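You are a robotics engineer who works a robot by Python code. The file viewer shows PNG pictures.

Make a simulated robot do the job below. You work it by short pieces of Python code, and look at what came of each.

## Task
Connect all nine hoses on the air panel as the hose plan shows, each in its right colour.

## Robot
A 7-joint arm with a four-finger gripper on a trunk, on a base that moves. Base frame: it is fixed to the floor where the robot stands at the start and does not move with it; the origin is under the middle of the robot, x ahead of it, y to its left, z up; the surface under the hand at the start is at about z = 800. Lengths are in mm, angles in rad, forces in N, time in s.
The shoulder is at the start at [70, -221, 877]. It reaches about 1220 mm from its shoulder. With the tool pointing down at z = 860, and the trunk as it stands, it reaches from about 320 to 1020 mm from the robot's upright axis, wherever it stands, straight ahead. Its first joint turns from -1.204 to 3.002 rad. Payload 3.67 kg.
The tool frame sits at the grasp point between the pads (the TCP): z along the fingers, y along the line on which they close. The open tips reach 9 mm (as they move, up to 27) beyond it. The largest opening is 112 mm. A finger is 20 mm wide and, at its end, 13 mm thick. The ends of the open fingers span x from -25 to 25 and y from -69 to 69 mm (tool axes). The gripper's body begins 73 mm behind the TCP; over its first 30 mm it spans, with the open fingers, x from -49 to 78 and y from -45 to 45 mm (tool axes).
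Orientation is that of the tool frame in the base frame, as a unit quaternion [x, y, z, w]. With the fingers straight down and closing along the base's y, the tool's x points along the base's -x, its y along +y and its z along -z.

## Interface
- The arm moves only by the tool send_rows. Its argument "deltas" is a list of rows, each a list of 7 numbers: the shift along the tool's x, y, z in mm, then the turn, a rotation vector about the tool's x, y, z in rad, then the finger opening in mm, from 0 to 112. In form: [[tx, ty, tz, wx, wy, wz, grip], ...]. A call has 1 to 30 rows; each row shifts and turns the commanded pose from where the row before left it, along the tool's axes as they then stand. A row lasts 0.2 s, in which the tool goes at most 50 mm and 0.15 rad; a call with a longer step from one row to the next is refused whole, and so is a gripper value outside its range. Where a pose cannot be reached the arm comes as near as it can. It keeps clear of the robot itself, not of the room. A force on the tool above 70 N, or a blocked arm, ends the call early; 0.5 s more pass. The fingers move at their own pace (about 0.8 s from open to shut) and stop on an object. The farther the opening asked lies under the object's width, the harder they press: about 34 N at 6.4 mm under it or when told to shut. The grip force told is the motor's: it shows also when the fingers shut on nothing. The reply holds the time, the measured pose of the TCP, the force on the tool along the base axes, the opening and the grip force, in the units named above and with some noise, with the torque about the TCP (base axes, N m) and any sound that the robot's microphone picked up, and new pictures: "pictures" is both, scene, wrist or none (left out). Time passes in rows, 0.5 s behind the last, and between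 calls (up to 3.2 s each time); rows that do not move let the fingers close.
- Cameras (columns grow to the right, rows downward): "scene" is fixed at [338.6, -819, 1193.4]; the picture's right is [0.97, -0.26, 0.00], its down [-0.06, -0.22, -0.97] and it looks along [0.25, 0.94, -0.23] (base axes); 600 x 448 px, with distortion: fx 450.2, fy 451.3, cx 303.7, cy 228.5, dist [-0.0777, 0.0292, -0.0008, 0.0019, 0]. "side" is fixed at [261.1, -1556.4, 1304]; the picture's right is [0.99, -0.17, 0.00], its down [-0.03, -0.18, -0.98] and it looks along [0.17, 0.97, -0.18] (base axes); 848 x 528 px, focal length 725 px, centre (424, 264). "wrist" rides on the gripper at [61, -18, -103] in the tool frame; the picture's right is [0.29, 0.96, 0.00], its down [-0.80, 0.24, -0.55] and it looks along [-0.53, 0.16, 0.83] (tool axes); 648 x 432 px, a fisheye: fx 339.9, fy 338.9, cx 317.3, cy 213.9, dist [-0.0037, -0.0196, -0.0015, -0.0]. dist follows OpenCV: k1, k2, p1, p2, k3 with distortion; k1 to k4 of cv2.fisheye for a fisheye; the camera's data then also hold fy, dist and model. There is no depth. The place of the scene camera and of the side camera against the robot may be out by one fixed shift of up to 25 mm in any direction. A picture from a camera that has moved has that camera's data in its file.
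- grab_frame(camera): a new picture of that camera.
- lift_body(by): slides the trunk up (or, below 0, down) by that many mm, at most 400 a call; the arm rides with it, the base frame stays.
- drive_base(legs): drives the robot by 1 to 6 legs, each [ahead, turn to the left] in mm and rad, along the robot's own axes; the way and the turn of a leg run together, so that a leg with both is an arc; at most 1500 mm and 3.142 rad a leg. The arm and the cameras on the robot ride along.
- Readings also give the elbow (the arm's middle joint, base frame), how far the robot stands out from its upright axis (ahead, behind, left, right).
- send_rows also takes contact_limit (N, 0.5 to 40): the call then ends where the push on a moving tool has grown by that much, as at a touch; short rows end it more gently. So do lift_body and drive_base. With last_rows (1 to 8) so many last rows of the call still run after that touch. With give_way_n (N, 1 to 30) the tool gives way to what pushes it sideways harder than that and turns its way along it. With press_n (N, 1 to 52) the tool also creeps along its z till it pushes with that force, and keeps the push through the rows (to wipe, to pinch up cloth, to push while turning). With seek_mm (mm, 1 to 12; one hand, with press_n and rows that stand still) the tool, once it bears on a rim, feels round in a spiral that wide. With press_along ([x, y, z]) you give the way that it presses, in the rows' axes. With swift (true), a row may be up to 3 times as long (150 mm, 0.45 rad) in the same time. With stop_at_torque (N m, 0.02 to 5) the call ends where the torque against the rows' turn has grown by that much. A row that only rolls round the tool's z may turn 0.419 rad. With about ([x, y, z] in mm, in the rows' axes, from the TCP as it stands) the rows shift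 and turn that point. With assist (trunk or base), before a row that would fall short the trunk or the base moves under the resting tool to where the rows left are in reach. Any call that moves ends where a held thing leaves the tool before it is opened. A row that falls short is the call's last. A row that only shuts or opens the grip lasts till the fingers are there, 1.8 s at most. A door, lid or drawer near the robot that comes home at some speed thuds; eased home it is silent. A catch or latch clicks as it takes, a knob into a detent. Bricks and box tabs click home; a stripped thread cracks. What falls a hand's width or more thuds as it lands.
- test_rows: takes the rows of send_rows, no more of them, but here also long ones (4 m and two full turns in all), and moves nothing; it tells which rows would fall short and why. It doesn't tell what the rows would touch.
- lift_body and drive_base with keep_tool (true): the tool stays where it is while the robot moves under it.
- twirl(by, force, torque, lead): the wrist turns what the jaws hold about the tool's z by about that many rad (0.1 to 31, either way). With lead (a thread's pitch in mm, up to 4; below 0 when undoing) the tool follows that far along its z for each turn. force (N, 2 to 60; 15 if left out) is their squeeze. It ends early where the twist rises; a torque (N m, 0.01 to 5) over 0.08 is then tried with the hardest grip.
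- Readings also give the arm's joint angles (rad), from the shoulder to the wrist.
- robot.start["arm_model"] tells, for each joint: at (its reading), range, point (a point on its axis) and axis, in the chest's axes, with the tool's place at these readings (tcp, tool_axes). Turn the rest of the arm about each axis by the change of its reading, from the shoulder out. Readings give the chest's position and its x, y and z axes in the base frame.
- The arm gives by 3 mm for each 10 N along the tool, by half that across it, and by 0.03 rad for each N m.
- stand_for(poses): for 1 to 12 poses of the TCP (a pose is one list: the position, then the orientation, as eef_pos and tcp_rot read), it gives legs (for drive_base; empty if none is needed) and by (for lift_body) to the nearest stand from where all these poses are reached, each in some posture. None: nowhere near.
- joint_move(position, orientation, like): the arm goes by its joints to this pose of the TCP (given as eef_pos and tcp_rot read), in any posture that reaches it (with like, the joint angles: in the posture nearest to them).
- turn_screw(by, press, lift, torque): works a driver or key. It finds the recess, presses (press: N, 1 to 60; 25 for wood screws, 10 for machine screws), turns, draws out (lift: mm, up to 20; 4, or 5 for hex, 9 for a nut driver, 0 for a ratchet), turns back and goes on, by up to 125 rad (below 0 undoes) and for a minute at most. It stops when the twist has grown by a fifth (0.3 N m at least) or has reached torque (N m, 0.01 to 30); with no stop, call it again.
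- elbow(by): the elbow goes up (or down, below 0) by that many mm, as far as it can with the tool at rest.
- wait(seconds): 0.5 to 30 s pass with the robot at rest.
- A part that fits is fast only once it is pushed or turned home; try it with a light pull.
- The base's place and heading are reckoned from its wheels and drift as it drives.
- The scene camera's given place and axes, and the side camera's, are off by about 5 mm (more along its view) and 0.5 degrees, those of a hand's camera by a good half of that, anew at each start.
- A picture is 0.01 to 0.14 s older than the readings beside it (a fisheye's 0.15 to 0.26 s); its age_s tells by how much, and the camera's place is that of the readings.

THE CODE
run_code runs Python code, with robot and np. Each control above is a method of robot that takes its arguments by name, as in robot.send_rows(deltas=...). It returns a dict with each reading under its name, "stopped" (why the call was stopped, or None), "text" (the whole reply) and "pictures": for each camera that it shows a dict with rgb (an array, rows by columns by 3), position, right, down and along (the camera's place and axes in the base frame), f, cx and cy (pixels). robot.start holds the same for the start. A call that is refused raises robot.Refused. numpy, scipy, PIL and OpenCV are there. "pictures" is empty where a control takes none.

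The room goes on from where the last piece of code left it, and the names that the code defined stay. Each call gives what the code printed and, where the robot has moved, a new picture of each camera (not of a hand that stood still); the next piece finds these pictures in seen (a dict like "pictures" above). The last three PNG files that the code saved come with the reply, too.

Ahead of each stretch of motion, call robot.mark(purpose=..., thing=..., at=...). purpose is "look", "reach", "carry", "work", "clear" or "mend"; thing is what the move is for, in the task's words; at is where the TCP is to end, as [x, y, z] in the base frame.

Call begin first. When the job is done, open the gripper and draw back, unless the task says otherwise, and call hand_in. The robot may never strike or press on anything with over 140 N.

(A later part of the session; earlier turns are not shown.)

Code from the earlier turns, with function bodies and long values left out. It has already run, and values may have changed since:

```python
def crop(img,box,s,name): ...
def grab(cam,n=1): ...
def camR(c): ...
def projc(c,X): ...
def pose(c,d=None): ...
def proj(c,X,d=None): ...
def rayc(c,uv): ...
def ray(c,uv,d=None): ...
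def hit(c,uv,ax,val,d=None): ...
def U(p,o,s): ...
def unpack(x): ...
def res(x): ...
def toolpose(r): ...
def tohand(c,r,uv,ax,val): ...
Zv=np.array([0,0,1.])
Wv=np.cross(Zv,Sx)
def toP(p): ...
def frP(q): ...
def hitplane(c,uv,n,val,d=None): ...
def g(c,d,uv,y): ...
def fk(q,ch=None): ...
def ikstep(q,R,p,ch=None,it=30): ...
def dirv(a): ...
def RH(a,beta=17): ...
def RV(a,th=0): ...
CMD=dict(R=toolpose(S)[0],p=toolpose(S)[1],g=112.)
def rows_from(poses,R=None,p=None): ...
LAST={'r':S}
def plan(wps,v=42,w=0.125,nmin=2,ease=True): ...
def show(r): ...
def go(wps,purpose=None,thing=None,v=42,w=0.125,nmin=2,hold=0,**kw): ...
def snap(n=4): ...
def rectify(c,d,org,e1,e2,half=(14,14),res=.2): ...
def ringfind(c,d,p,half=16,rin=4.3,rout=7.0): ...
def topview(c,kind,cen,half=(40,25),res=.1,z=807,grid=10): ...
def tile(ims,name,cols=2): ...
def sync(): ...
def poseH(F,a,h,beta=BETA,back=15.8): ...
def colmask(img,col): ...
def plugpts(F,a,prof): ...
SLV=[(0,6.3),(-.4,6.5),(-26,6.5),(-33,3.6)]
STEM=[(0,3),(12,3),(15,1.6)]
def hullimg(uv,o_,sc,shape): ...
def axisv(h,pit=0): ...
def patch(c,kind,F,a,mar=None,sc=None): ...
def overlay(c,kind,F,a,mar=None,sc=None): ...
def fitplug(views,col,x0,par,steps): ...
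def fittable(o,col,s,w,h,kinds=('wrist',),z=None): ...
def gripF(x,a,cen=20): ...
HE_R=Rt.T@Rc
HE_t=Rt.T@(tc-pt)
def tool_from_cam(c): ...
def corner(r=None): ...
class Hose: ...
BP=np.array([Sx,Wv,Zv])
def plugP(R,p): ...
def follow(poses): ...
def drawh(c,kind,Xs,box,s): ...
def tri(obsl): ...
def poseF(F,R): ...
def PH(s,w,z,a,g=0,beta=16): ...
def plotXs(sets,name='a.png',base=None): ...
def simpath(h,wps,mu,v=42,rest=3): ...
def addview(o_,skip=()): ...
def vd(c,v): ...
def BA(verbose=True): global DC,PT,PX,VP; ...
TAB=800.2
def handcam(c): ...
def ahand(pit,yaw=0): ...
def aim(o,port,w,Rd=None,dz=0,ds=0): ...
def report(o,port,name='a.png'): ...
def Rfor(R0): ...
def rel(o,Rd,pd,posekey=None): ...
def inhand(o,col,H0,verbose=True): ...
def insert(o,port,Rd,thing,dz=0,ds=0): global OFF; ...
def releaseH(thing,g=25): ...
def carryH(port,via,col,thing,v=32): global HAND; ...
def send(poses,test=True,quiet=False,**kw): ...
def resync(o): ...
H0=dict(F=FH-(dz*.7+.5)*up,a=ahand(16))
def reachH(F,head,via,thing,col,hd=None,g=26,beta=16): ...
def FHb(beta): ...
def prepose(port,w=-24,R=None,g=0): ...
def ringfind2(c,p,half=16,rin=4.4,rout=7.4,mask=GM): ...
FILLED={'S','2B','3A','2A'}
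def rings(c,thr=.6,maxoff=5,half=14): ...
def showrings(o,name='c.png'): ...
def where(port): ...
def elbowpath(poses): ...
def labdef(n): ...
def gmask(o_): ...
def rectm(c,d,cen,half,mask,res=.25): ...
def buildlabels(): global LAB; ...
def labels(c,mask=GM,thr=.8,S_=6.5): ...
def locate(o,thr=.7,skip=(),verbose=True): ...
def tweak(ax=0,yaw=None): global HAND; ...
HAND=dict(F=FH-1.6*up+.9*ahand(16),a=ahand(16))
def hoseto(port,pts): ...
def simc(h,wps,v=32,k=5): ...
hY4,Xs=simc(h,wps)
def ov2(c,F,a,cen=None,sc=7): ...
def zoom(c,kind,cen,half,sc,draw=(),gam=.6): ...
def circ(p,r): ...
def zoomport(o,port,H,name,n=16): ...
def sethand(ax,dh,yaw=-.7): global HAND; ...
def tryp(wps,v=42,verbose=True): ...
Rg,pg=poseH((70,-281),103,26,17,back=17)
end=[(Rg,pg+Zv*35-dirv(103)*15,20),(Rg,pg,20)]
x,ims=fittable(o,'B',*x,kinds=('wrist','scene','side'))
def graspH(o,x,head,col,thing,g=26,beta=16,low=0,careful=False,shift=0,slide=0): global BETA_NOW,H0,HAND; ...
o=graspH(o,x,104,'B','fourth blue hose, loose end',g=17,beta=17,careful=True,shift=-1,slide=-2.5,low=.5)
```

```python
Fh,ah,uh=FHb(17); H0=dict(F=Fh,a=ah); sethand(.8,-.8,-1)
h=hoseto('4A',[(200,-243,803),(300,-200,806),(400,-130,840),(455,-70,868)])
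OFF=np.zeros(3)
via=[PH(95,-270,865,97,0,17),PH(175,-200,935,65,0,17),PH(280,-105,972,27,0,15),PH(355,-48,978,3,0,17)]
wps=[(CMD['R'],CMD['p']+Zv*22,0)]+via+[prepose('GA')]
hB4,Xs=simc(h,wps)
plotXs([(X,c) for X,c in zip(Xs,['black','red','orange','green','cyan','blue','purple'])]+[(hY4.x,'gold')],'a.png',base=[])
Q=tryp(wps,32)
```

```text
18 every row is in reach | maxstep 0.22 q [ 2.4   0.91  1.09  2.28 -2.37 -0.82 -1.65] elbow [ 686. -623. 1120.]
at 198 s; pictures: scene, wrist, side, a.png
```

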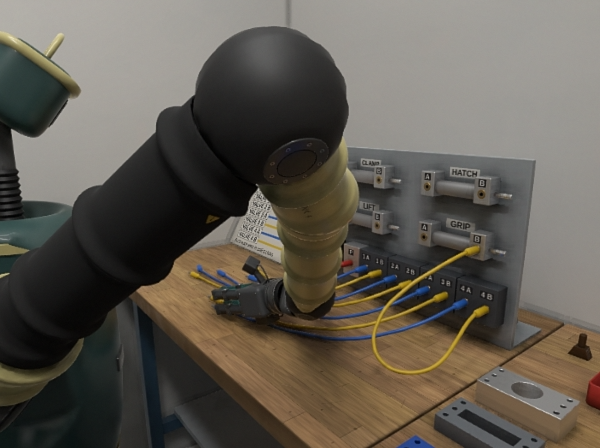

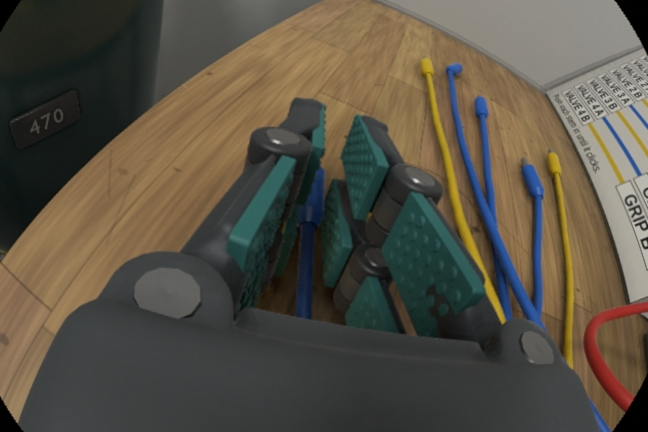

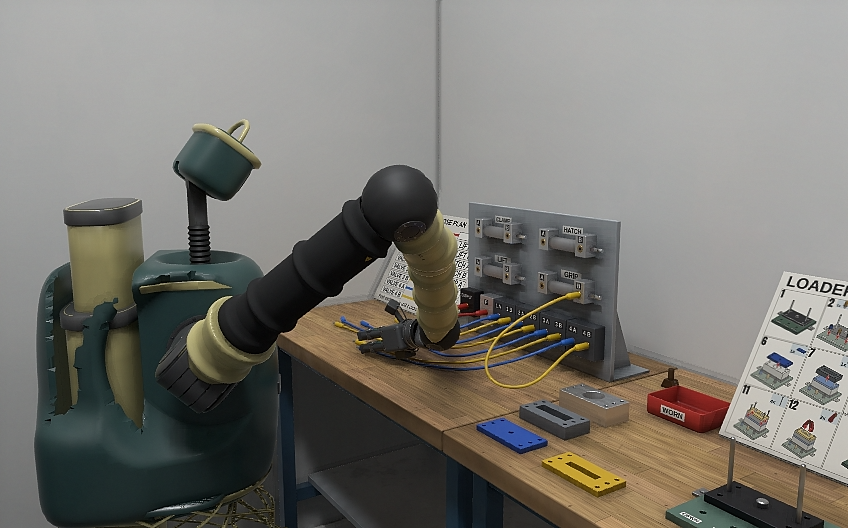

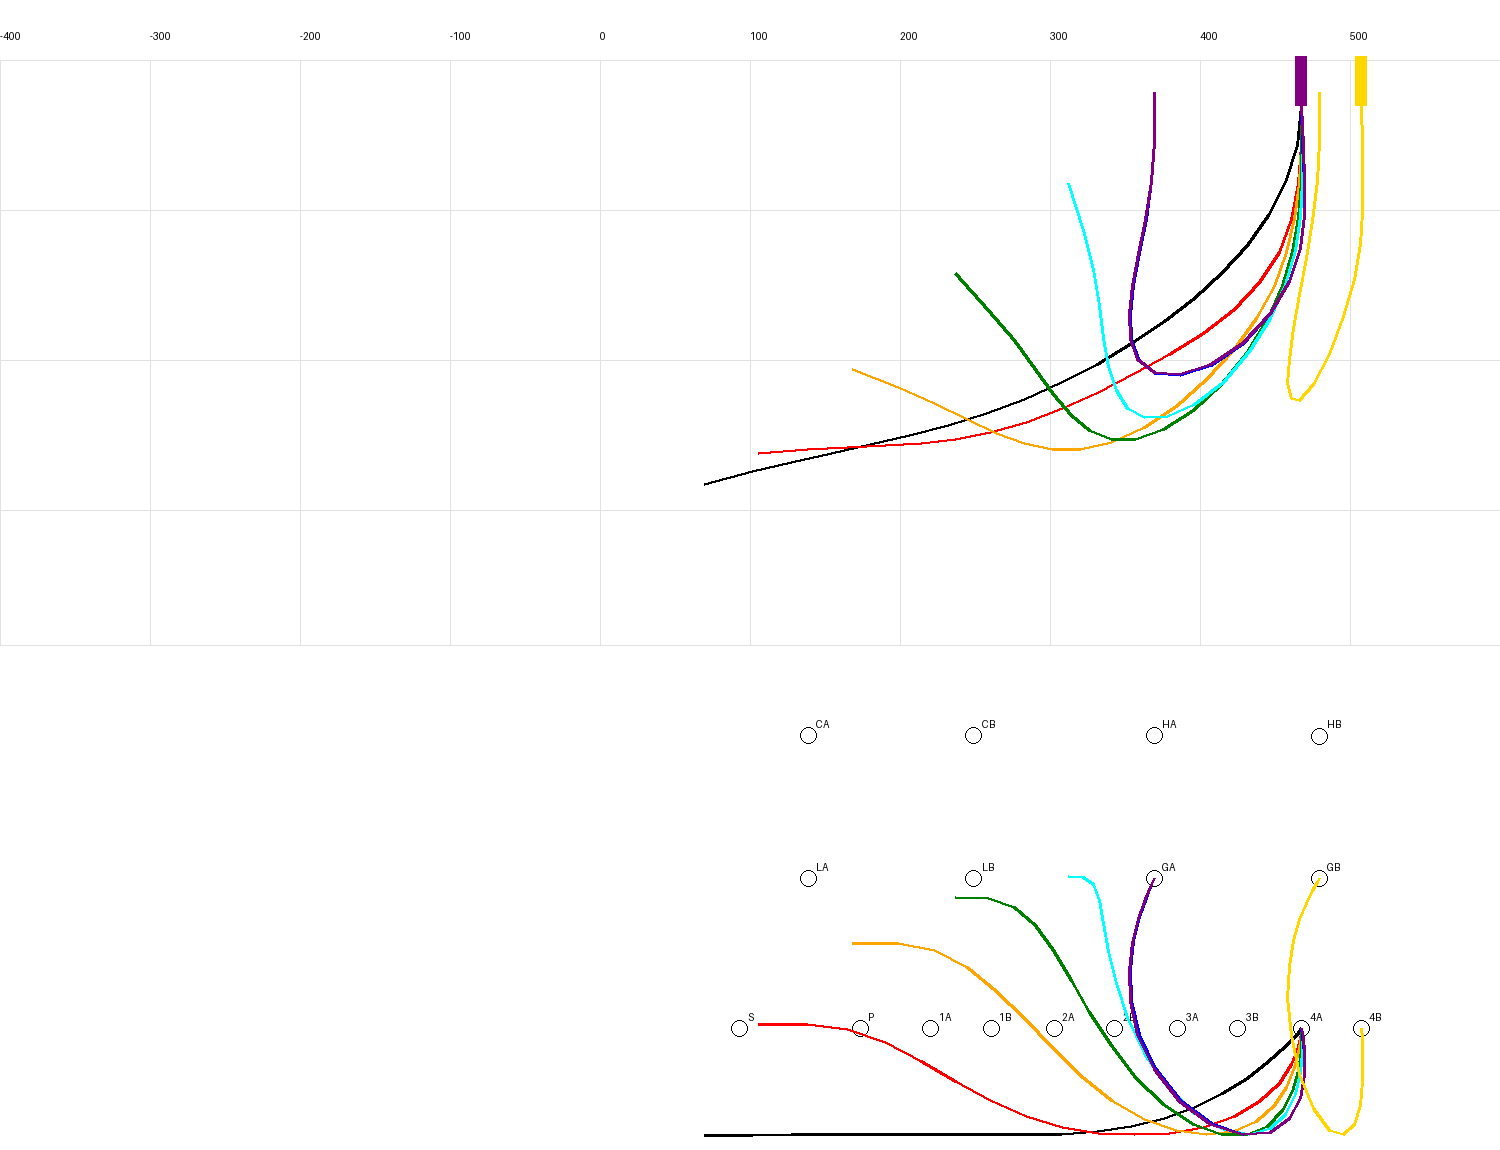

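```python
def carryH(port,via,col,thing,v=32):
    r=go([(CMD['R'],CMD['p']+Zv*22,0)]+via+[prepose(port)],'carry',thing,v=v,w=.125,hold=1)
    o=snap(6); locate(o); R,p=o['pose']; F,a=p+R@HAND['F'],R@HAND['a']; print('plug-port',toP(F)-toP(PT[port]),'axis deg',np.degrees(BP@a)[[0,2]])
    ov2(o['wrist'],HAND['F'],HAND['a']).save('c.png'); zoomport(o,port,HAND,'a.png'); return o
o=carryH('GA',via,'B','fourth blue hose, loose end to GRIP A')
```

```text
P [367.01 -59.52 999.7 ] err [-2.11 -1.06 -0.55] rot mrad [-1. 10. -3.] F [ 0.15 -0.93  0.  ] gap 13.2 33.7 | q [ 2.43  0.9   1.05  2.28 -2.38 -0.81 -1.62] stopped: None
   > joints allow a turn about the tool's z of: [5.411, -2.094]
locate rings ['HB', 'LB'] labels ['HB', 'LB', 'GB', 'P', '1A', '1B', '2A'] off [0.19 0.61 0.16] [-1.84  1.23  2.32] cost 3.9
plug-port [ -1.21 -25.28  -1.58] axis deg [-0.09 -0.34]
at 210 s; pictures: scene, wrist, side, c.png, a.png
```

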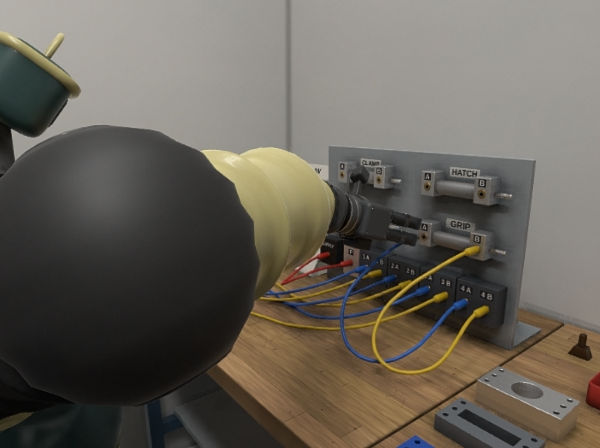

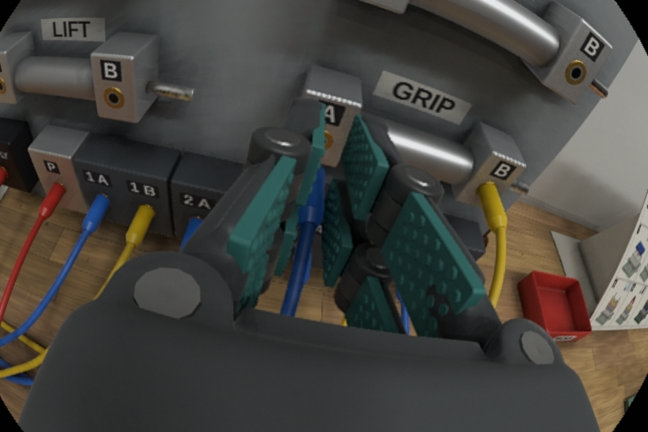

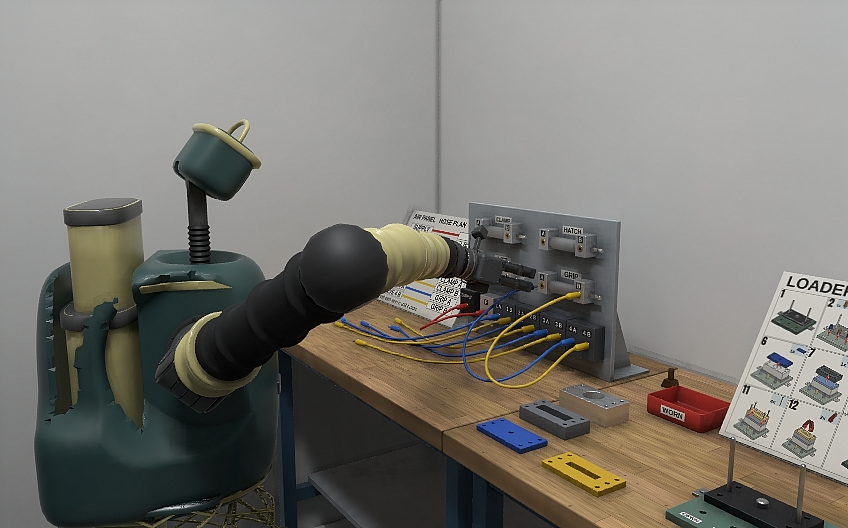

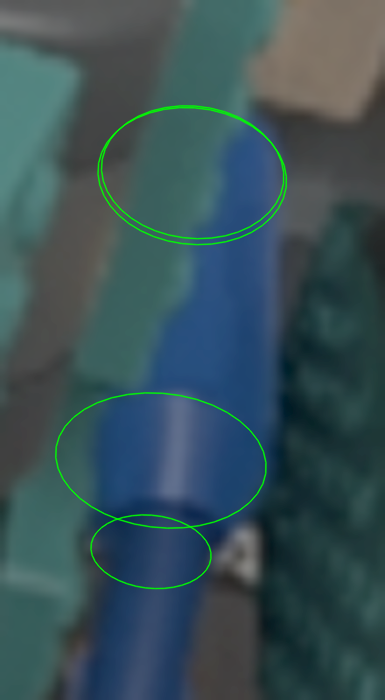

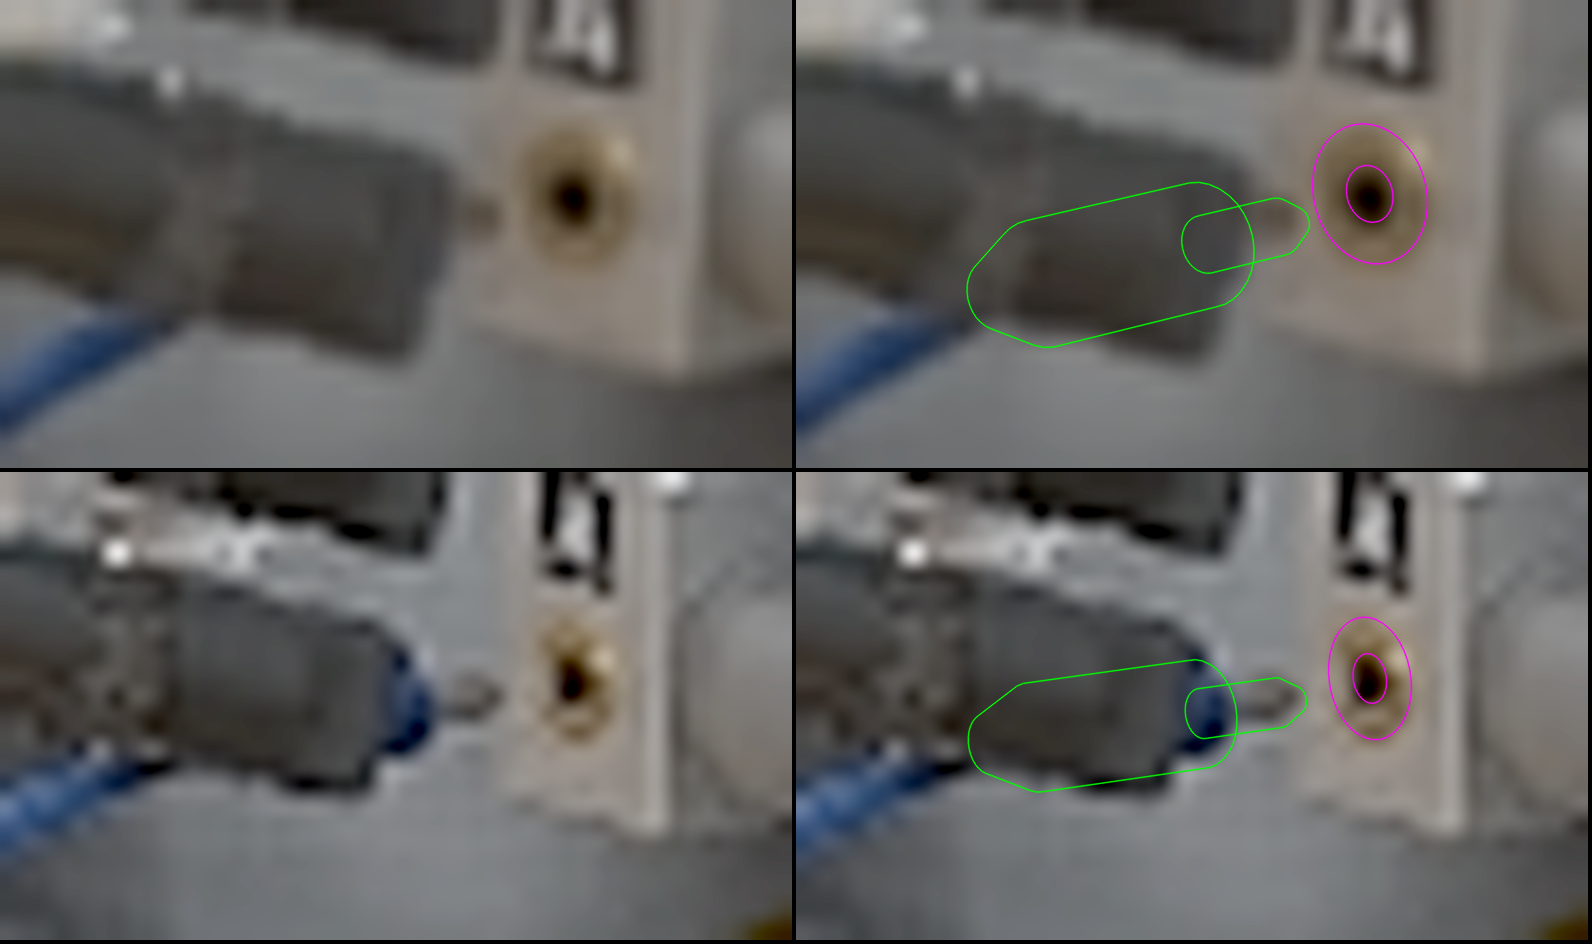

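```python
sethand(0,.2,-1)
def wristport(o,port,name='c.png',H=None):
    H=HAND if H is None else H
    c=dict(o['wrist']); R,p=o['pose']; Rc=R@HE_R; c.update(position=p+R@HE_t,right=Rc[:,0],down=Rc[:,1],along=Rc[:,2]); F,a=p+R@H['F'],R@H['a']
    dr=[(plugpts(F,a,SLV),(0,255,0),1),(plugpts(F,a,STEM),(0,255,0),1),(circ(PT[port],7.4),(255,0,255),0),(circ(PT[port],3),(255,0,255),0)]
    tile([zoom(c,'wrist',(F+PT[port])/2,(40,50),8,gam=.7),zoom(c,'wrist',(F+PT[port])/2,(40,50),8,dr,gam=.7)],name,2)
wristport(o,'GA')
```

```text
at 210 s; pictures: c.png
```

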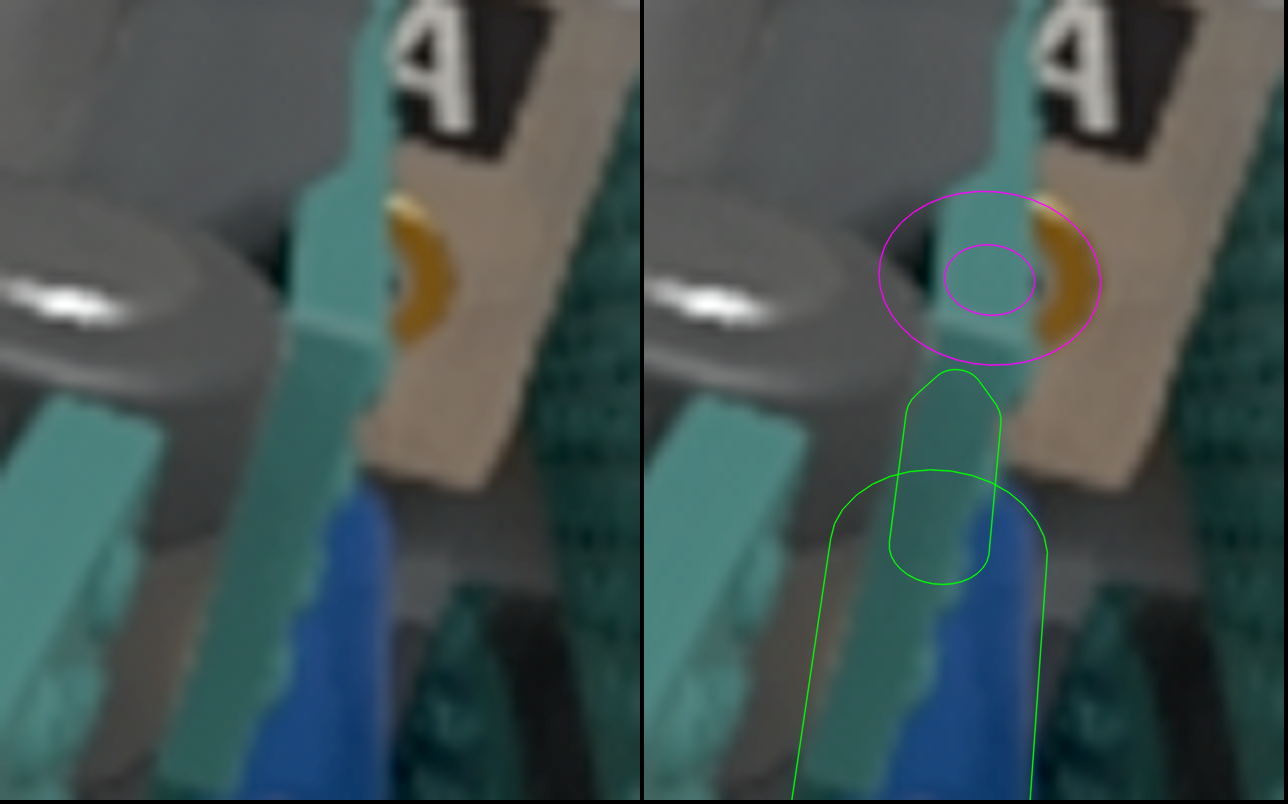

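```python
sethand(0,.1,-2)
resync(o); ok=insert(o,'GA',Rfor(RH(0,17)),'fourth blue hose into GRIP A',dz=0); print(ok)
o=snap(8)
topview(o['side'],'side',(0,-190),(330,170),.45,804,50).save('a.png')
```

```text
P [ 368.76  -40.5  1001.1 ] err [-0.09  0.16  1.75] rot mrad [ 1. -8. -4.] F [-0.08 -2.25 -2.6 ] gap 12.6 33.6 | q [ 2.41  0.86  1.05  2.25 -2.4  -0.81 -1.61] stopped: None
   > joints allow a turn about the tool's z of: [5.411, -2.269]
  at [-0.01 -7.4   0.54]
P [ 368.07  -32.39 1001.8 ] err [-0.78 -6.73  2.45] rot mrad [-8. -7.  1.] F [ -1.55 -21.61  -1.4 ] gap 12.6 33.5 | q [ 2.4   0.85  1.05  2.23 -2.39 -0.81 -1.62] stopped: None
   > joints allow a turn about the tool's z of: [5.411, -2.269]
   > heard: snap
  at [-0.29  0.07  0.75]
True
at 214 s; pictures: scene, wrist, side, a.png
```

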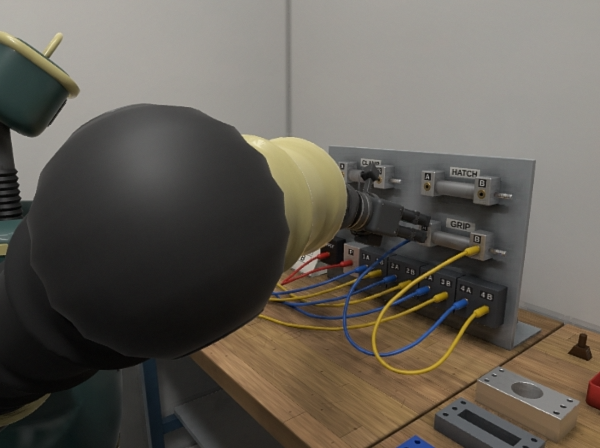

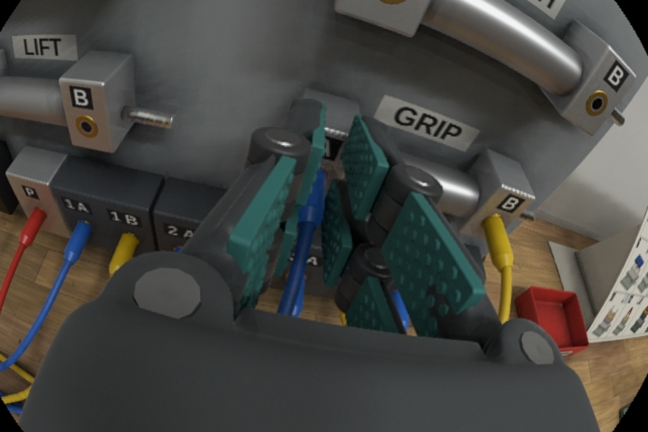

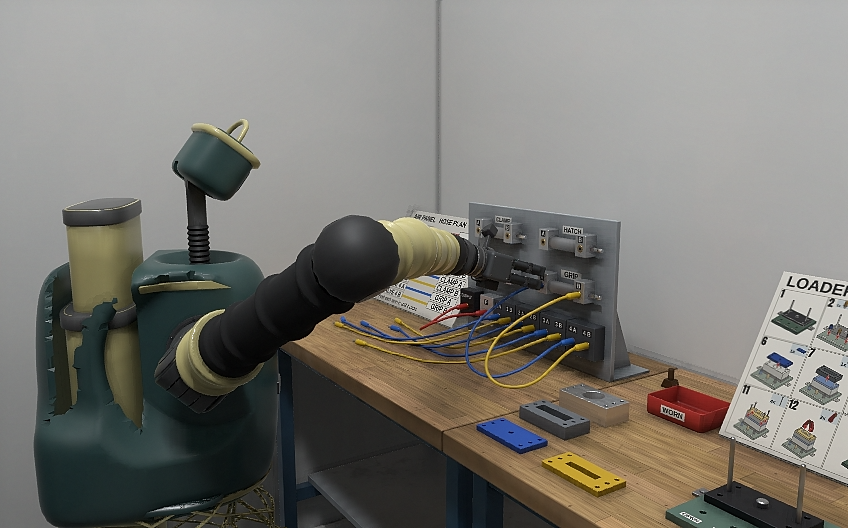

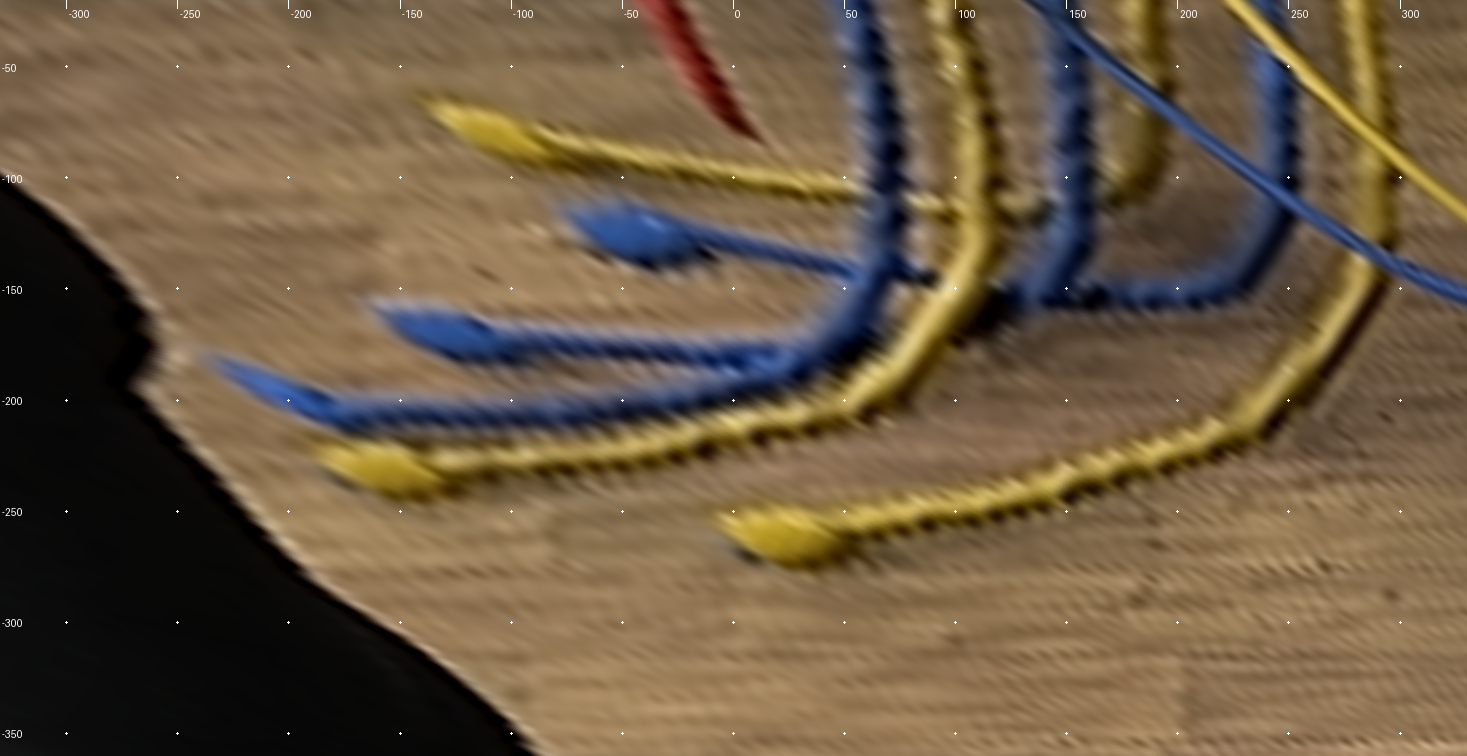

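```python
FILLED.add('GA')
xY2,ims=fittable(o,'Y',-165,-235,95,kinds=('side',)); xB3,ims2=fittable(o,'B',-203,-200,70,kinds=('side',))
def relposes(g=25):
    R=CMD['R']; f=-(np.array(LAST['r']['force'])@Wv); p=CMD['p']-Wv*max(0,f*.4)
    return [(R,p,0),(R,p,g),(R,p-Wv*6+Zv*8,g),(R,p-Wv*20+Zv*28,g)]
def after(pre,wps,v=42):
    C=dict(CMD); CMD['R'],CMD['p'],CMD['g']=pre[-1]
    try: poses=plan(wps,v=v)
    finally: CMD.update(C)
    return pre+poses
def trys(poses):
    t=robot.test_rows(deltas=rows_from(poses)[:30])['text']
    q=np.array(LAST['r']['joint angles']); Rf,pf,_,_=fk(q); off=pf-CMD['p']; Q=[q]; E=[]
    for R,p,g in poses: q,e=ikstep(q,R,p+off); Q.append(q); E.append(toP(fk(q)[2][3]))
    Q=np.array(Q); E=np.array(E); print(len(poses),t[:100],'| maxstep',np.abs(np.diff(Q,axis=0)).max().round(2),'q',Q[-1],'elbow',E[-1].round(),'maxw',E[:,1].max().round(),'minz',E[:,2].min().round()); return Q
Rg,pg=poseH(xY2[:2],90,26,17,back=17); end=[(Rg,pg+Zv*35-dirv(90)*15,20),(Rg,pg,20)]
for b1,z1,b2,z2 in [(17,1010,17,940),(12,1010,12,940),(9,1010,9,940),(12,1000,10,930),(6,1010,6,950)]:
    print(b1,z1,b2,z2,end=' '); trys(after(relposes(),[PH(250,-85,z1,22,22,b1),PH(30,-170,z2,60,20,b2)]+end))
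```

```text
plug [-156.19 -235.52   84.75]
plug [-189.26 -203.45   77.61]
17 1010 17 940 21 every row is in reach | maxstep 0.09 q [ 2.02  0.33  1.29  2.3  -2.33  0.13 -2.17] elbow [ 533. -327. 1088.] maxw -327.0 minz 1088.0
12 1010 12 940 21 every row is in reach | maxstep 0.09 q [ 1.98  0.34  1.33  2.29 -2.67  0.1  -1.84] elbow [ 541. -323. 1068.] maxw -323.0 minz 1068.0
9 1010 9 940 21 every row is in reach | maxstep 0.09 q [ 1.96  0.34  1.34  2.29 -2.83  0.09 -1.69] elbow [ 543. -321. 1061.] maxw -321.0 minz 1057.0
12 1000 10 930 21 every row is in reach | maxstep 0.09 q [ 1.97  0.34  1.34  2.29 -2.76  0.1  -1.75] elbow [ 542. -322. 1064.] maxw -322.0 minz 1055.0
6 1010 6 950 21 every row is in reach | maxstep 0.09 q [ 1.96  0.34  1.34  2.29 -2.86  0.09 -1.66] elbow [ 543. -321. 1060.] maxw -321.0 minz 1034.0
at 214 s; pictures: scene, wrist, side
```

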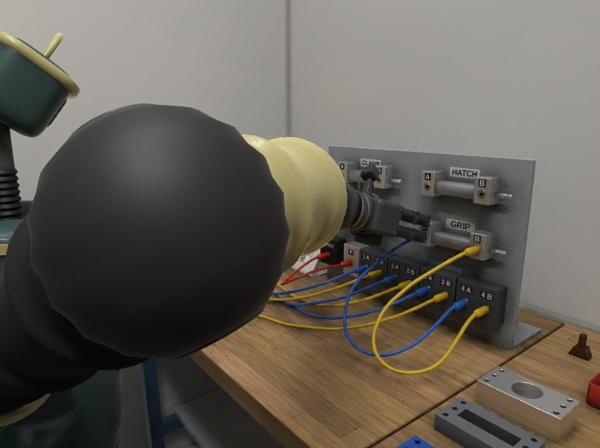

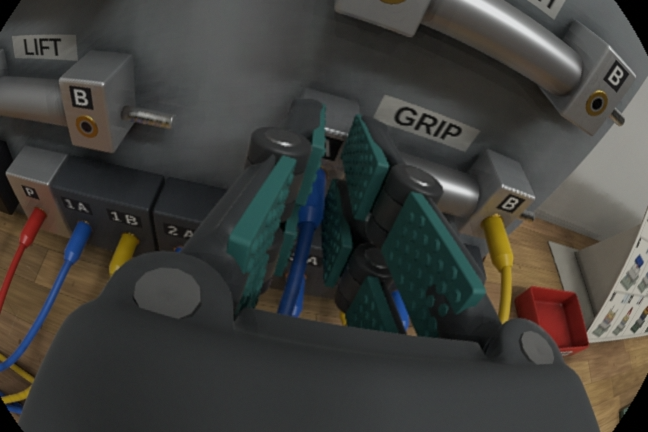

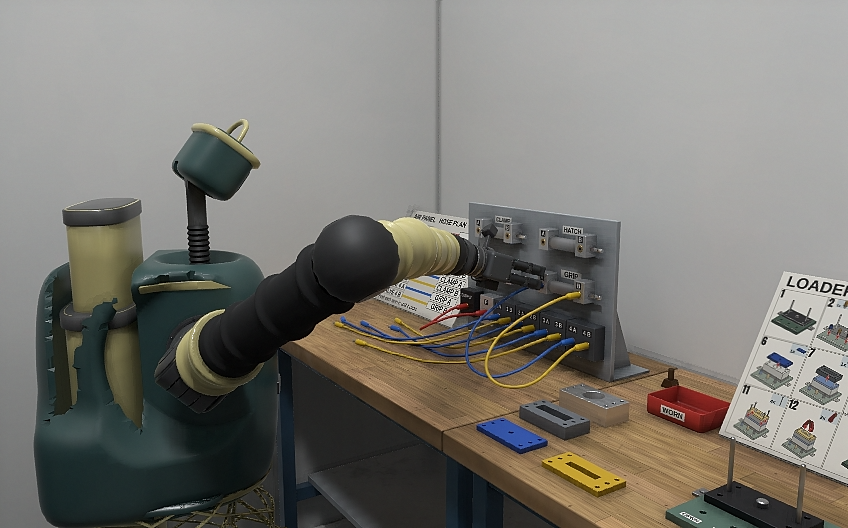

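```python
releaseH('fourth blue hose')
o,x=reachH((-160,-235),90,[PH(250,-85,1010,22,22,17),PH(30,-170,940,60,20,17)],'second yellow hose (1B), loose end','Y',hd=90,g=20,beta=17)
x,ims=fittable(o,'Y',*x,kinds=('wrist','scene','side')); tile(ims,'d.png',3)
topview(o['wrist'],'wrist',(-160,-220),(85,45),.11,805).save('e.png')
```

```text
P [-125.11 -232.14  856.2 ] err [-0.14  2.86 -1.66] rot mrad [ 6. -8. -6.] F [ 0.41 -0.83  0.2 ] gap 20.5 0.1 | q [ 2.02  0.32  1.28  2.27 -2.36  0.13 -2.14] stopped: None
   > joints allow a turn about the tool's z of: [5.585, -1.222]
plug [-154.73 -236.19   99.91]
plug [-154.45 -236.02   99.55]
at 219 s; pictures: scene, wrist, side, b.png, d.png, e.png
```

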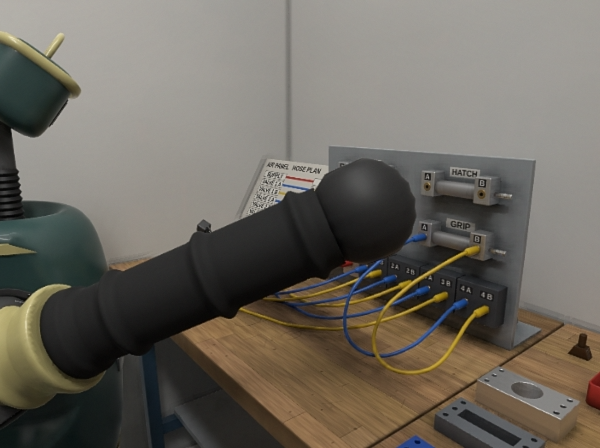

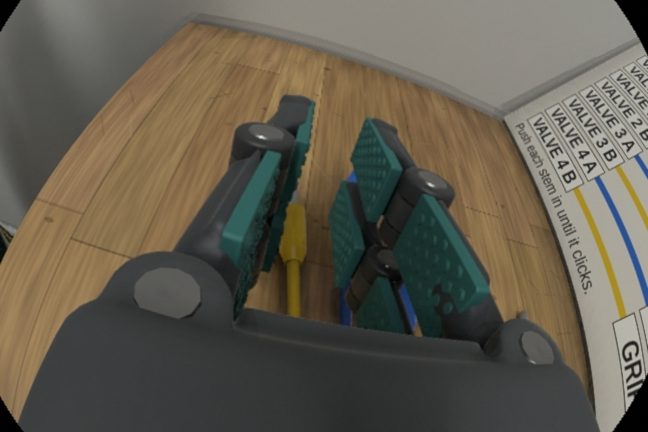

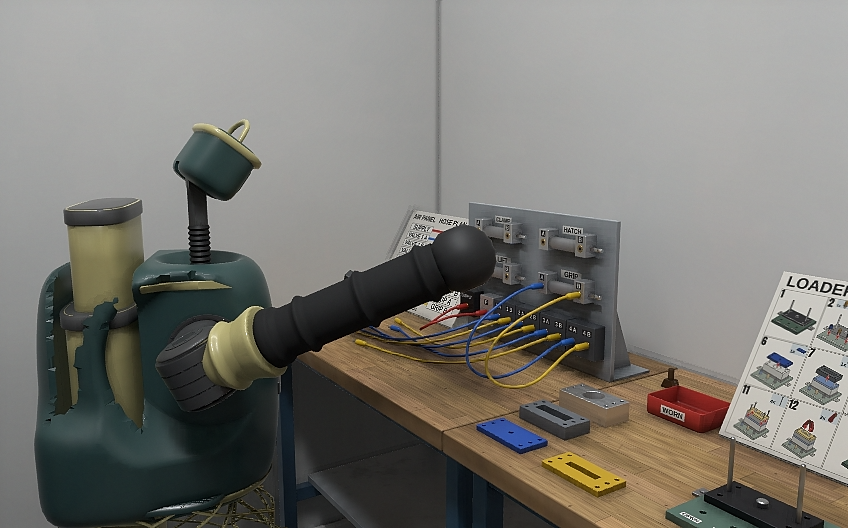

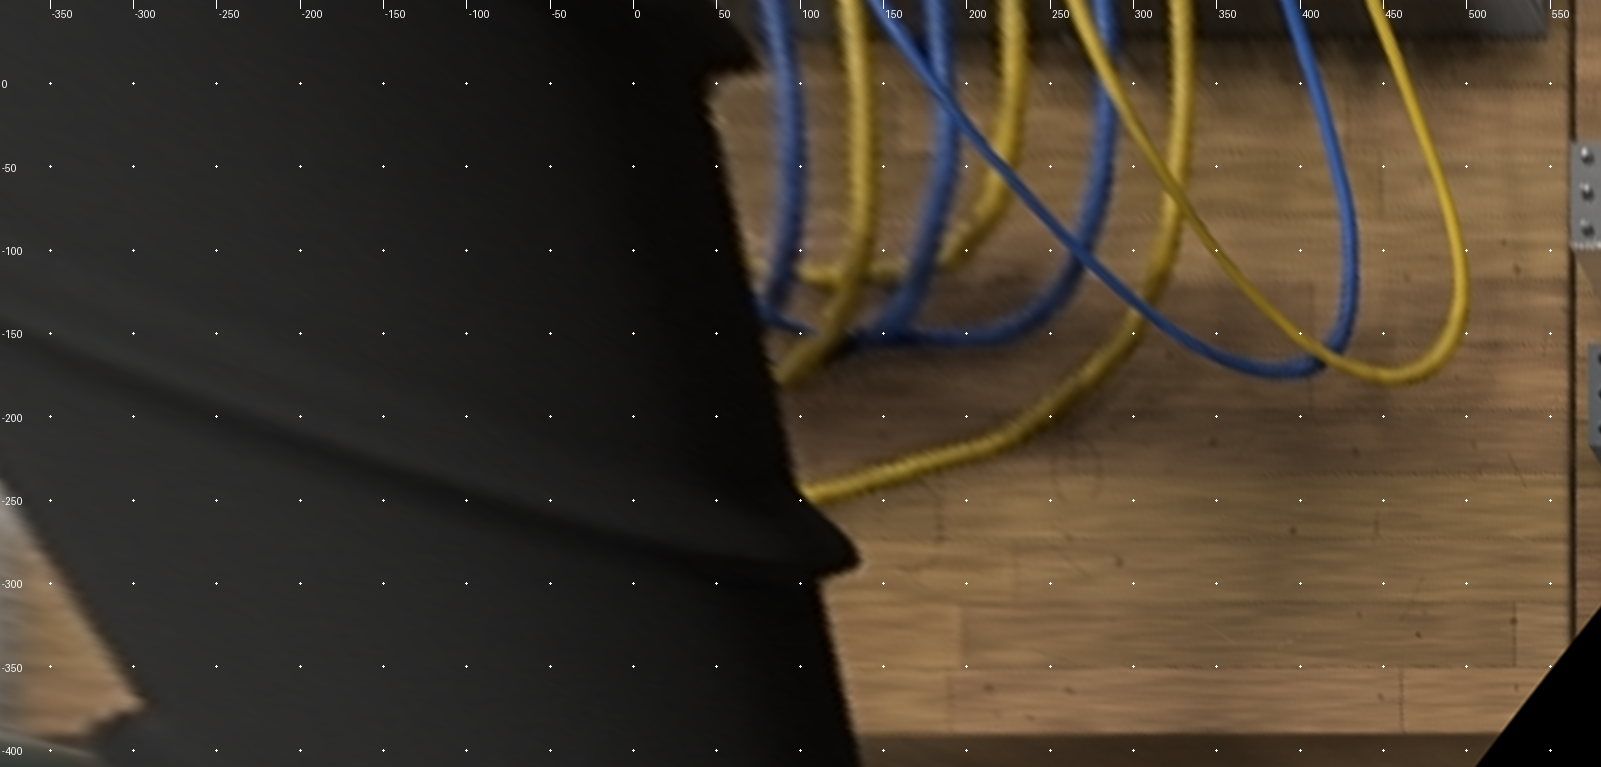

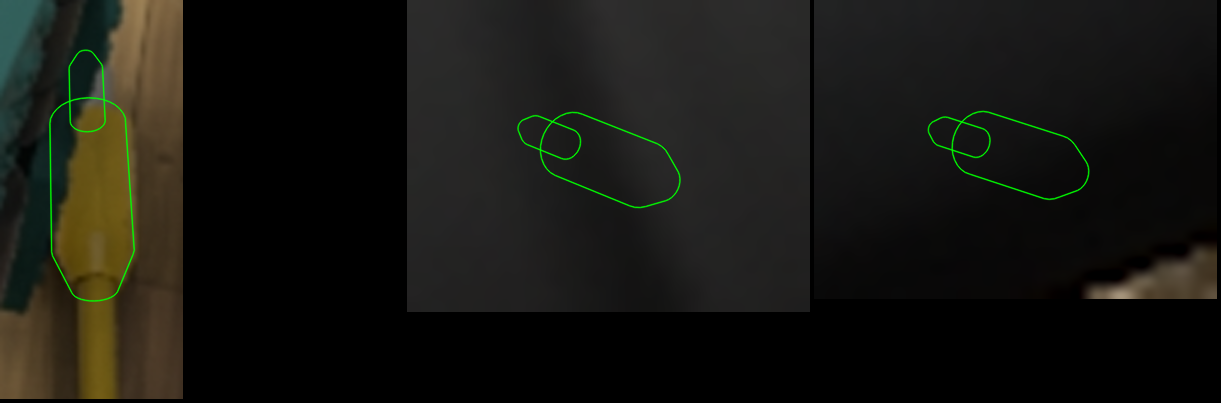

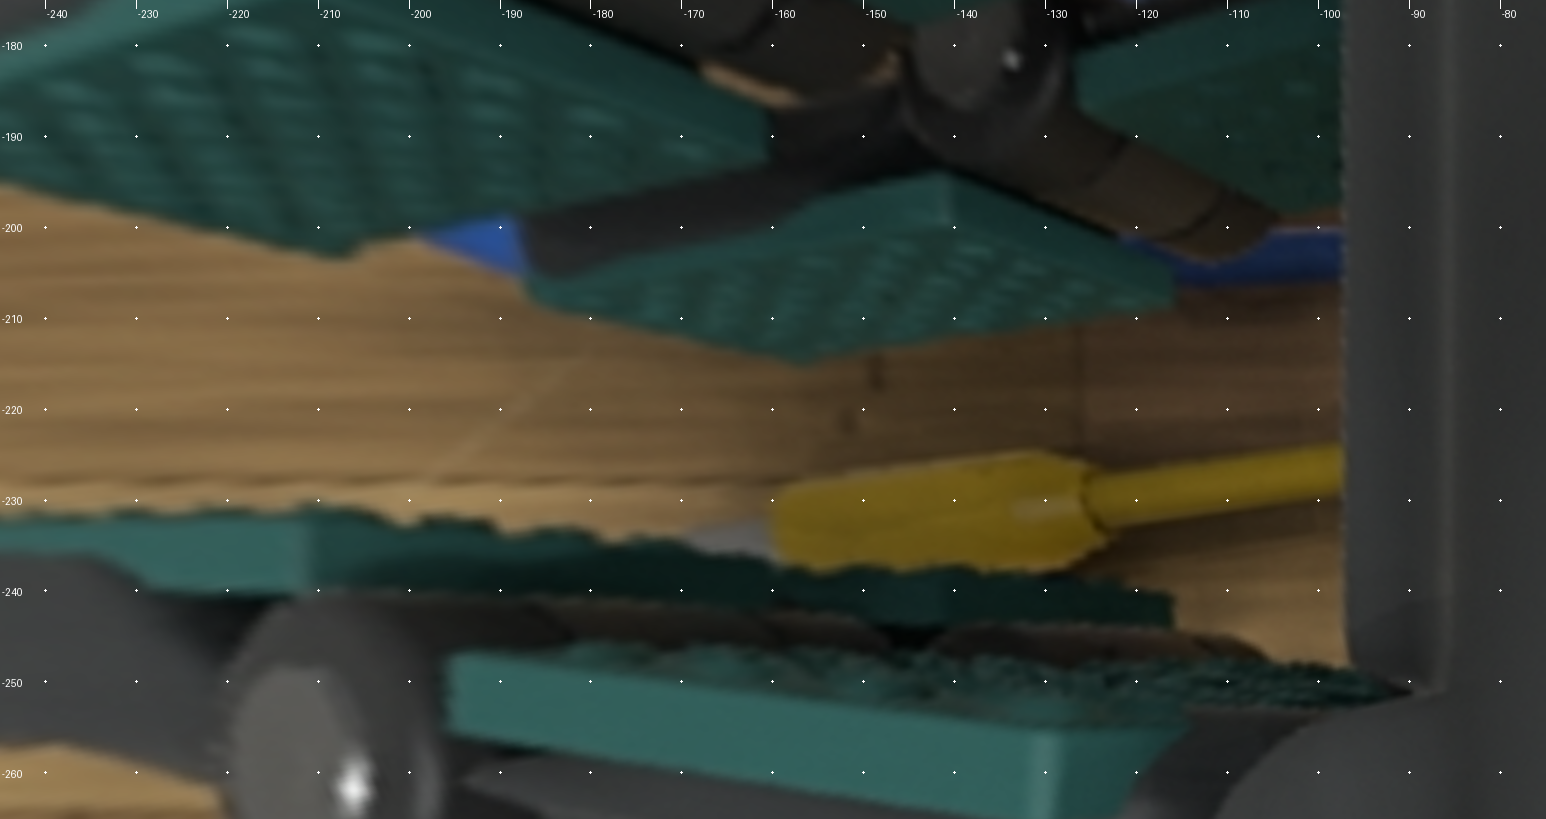

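```python
x=np.array([-154.2,-235.6,98.])
o=graspH(o,x,94,'Y','second yellow hose (1B), loose end',g=20,beta=17,careful=True,shift=-.5,low=.3)
print(HAND)
```

```text
delta [  4.65  -1.68 -23.12]
P [-119.31 -233.08  832.7 ] err [ 1.01  3.6  -2.04] rot mrad [ 8. -7. -2.] F [-0.01 -0.54 -0.6 ] gap 20.5 0.1 | q [ 2.02  0.3   1.22  2.25 -2.4   0.24 -2.16] stopped: None
   > joints allow a turn about the tool's z of: [5.585, -1.222]
P [-119.09 -233.06  832.6 ] err [ 1.23  3.61 -2.14] rot mrad [ 8. -6. -3.] F [-0.09  0.04 -0.4 ] gap 13.3 33.7 | q [ 2.02  0.3   1.22  2.25 -2.4   0.24 -2.16] stopped: None
   > mean force: [-0.01, 0.08, 0.09]
   > joints allow a turn about the tool's z of: [5.585, -1.222]
dz 1.15
in hand raw axial, yaw -3.5 2.0
{'F': array([-15.62,  -0.17,  37.64]), 'a': array([ 0.29, -0.01,  0.96])}
at 222 s; pictures: scene, wrist, side, c.png
```

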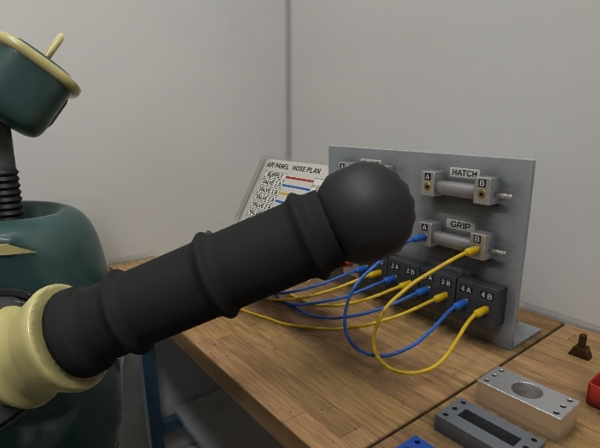

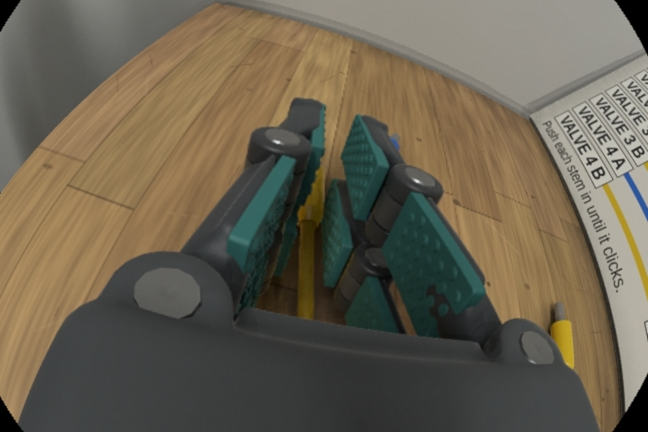

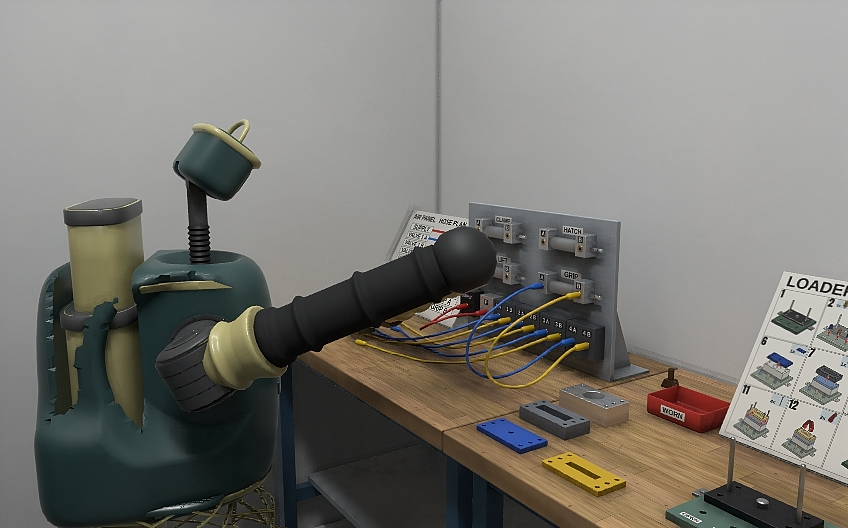

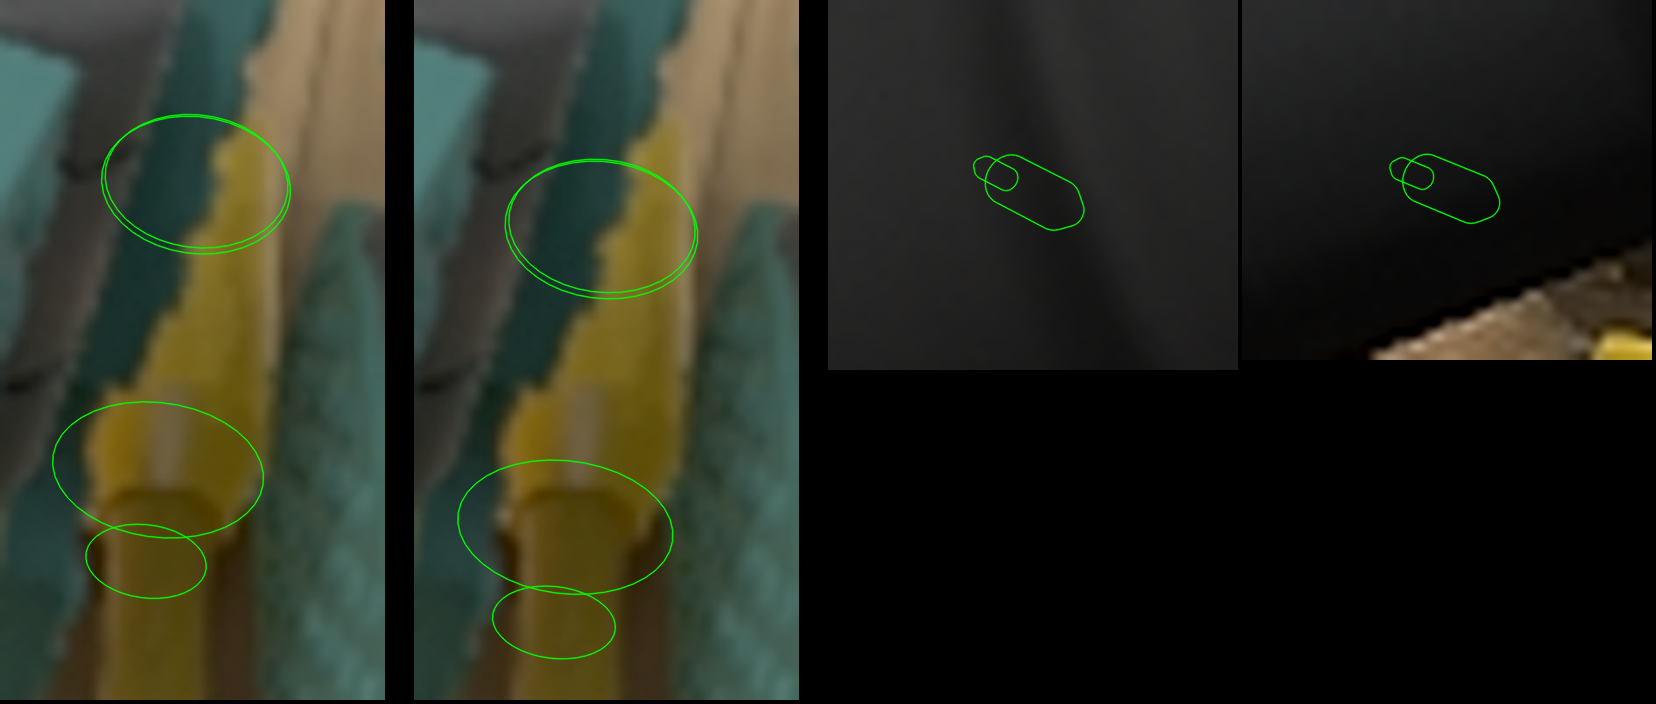

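```python
Fh,ah,uh=FHb(17); H0=dict(F=Fh,a=ah); sethand(1.5,-.6,-1.5)
h=hoseto('1B',[(0,-215,803),(90,-200,810),(180,-150,835),(248,-70,868)])
via=[PH(-122,-232,868,89,0,17),PH(-5,-195,938,62,0,17),PH(135,-110,974,27,0,17),PH(232,-48,978,3,0,17)]
wps=[(CMD['R'],CMD['p']+Zv*22,0)]+via+[prepose('LB')]
hY2,Xs=simc(h,wps)
plotXs([(X,c) for X,c in zip(Xs,['black','red','orange','green','cyan','blue','purple'])]+[(hY4.x,'gold'),(hB4.x,'navy')],'a.png',base=[])
Q=trys(plan(wps,v=32))
```

```text
18 every row is in reach | maxstep 0.11 q [ 2.2   0.73  1.37  2.33 -2.38 -1.12 -1.55] elbow [ 655. -510. 1116.] maxw -323.0 minz 1099.0
at 222 s; pictures: scene, wrist, side, a.png
```

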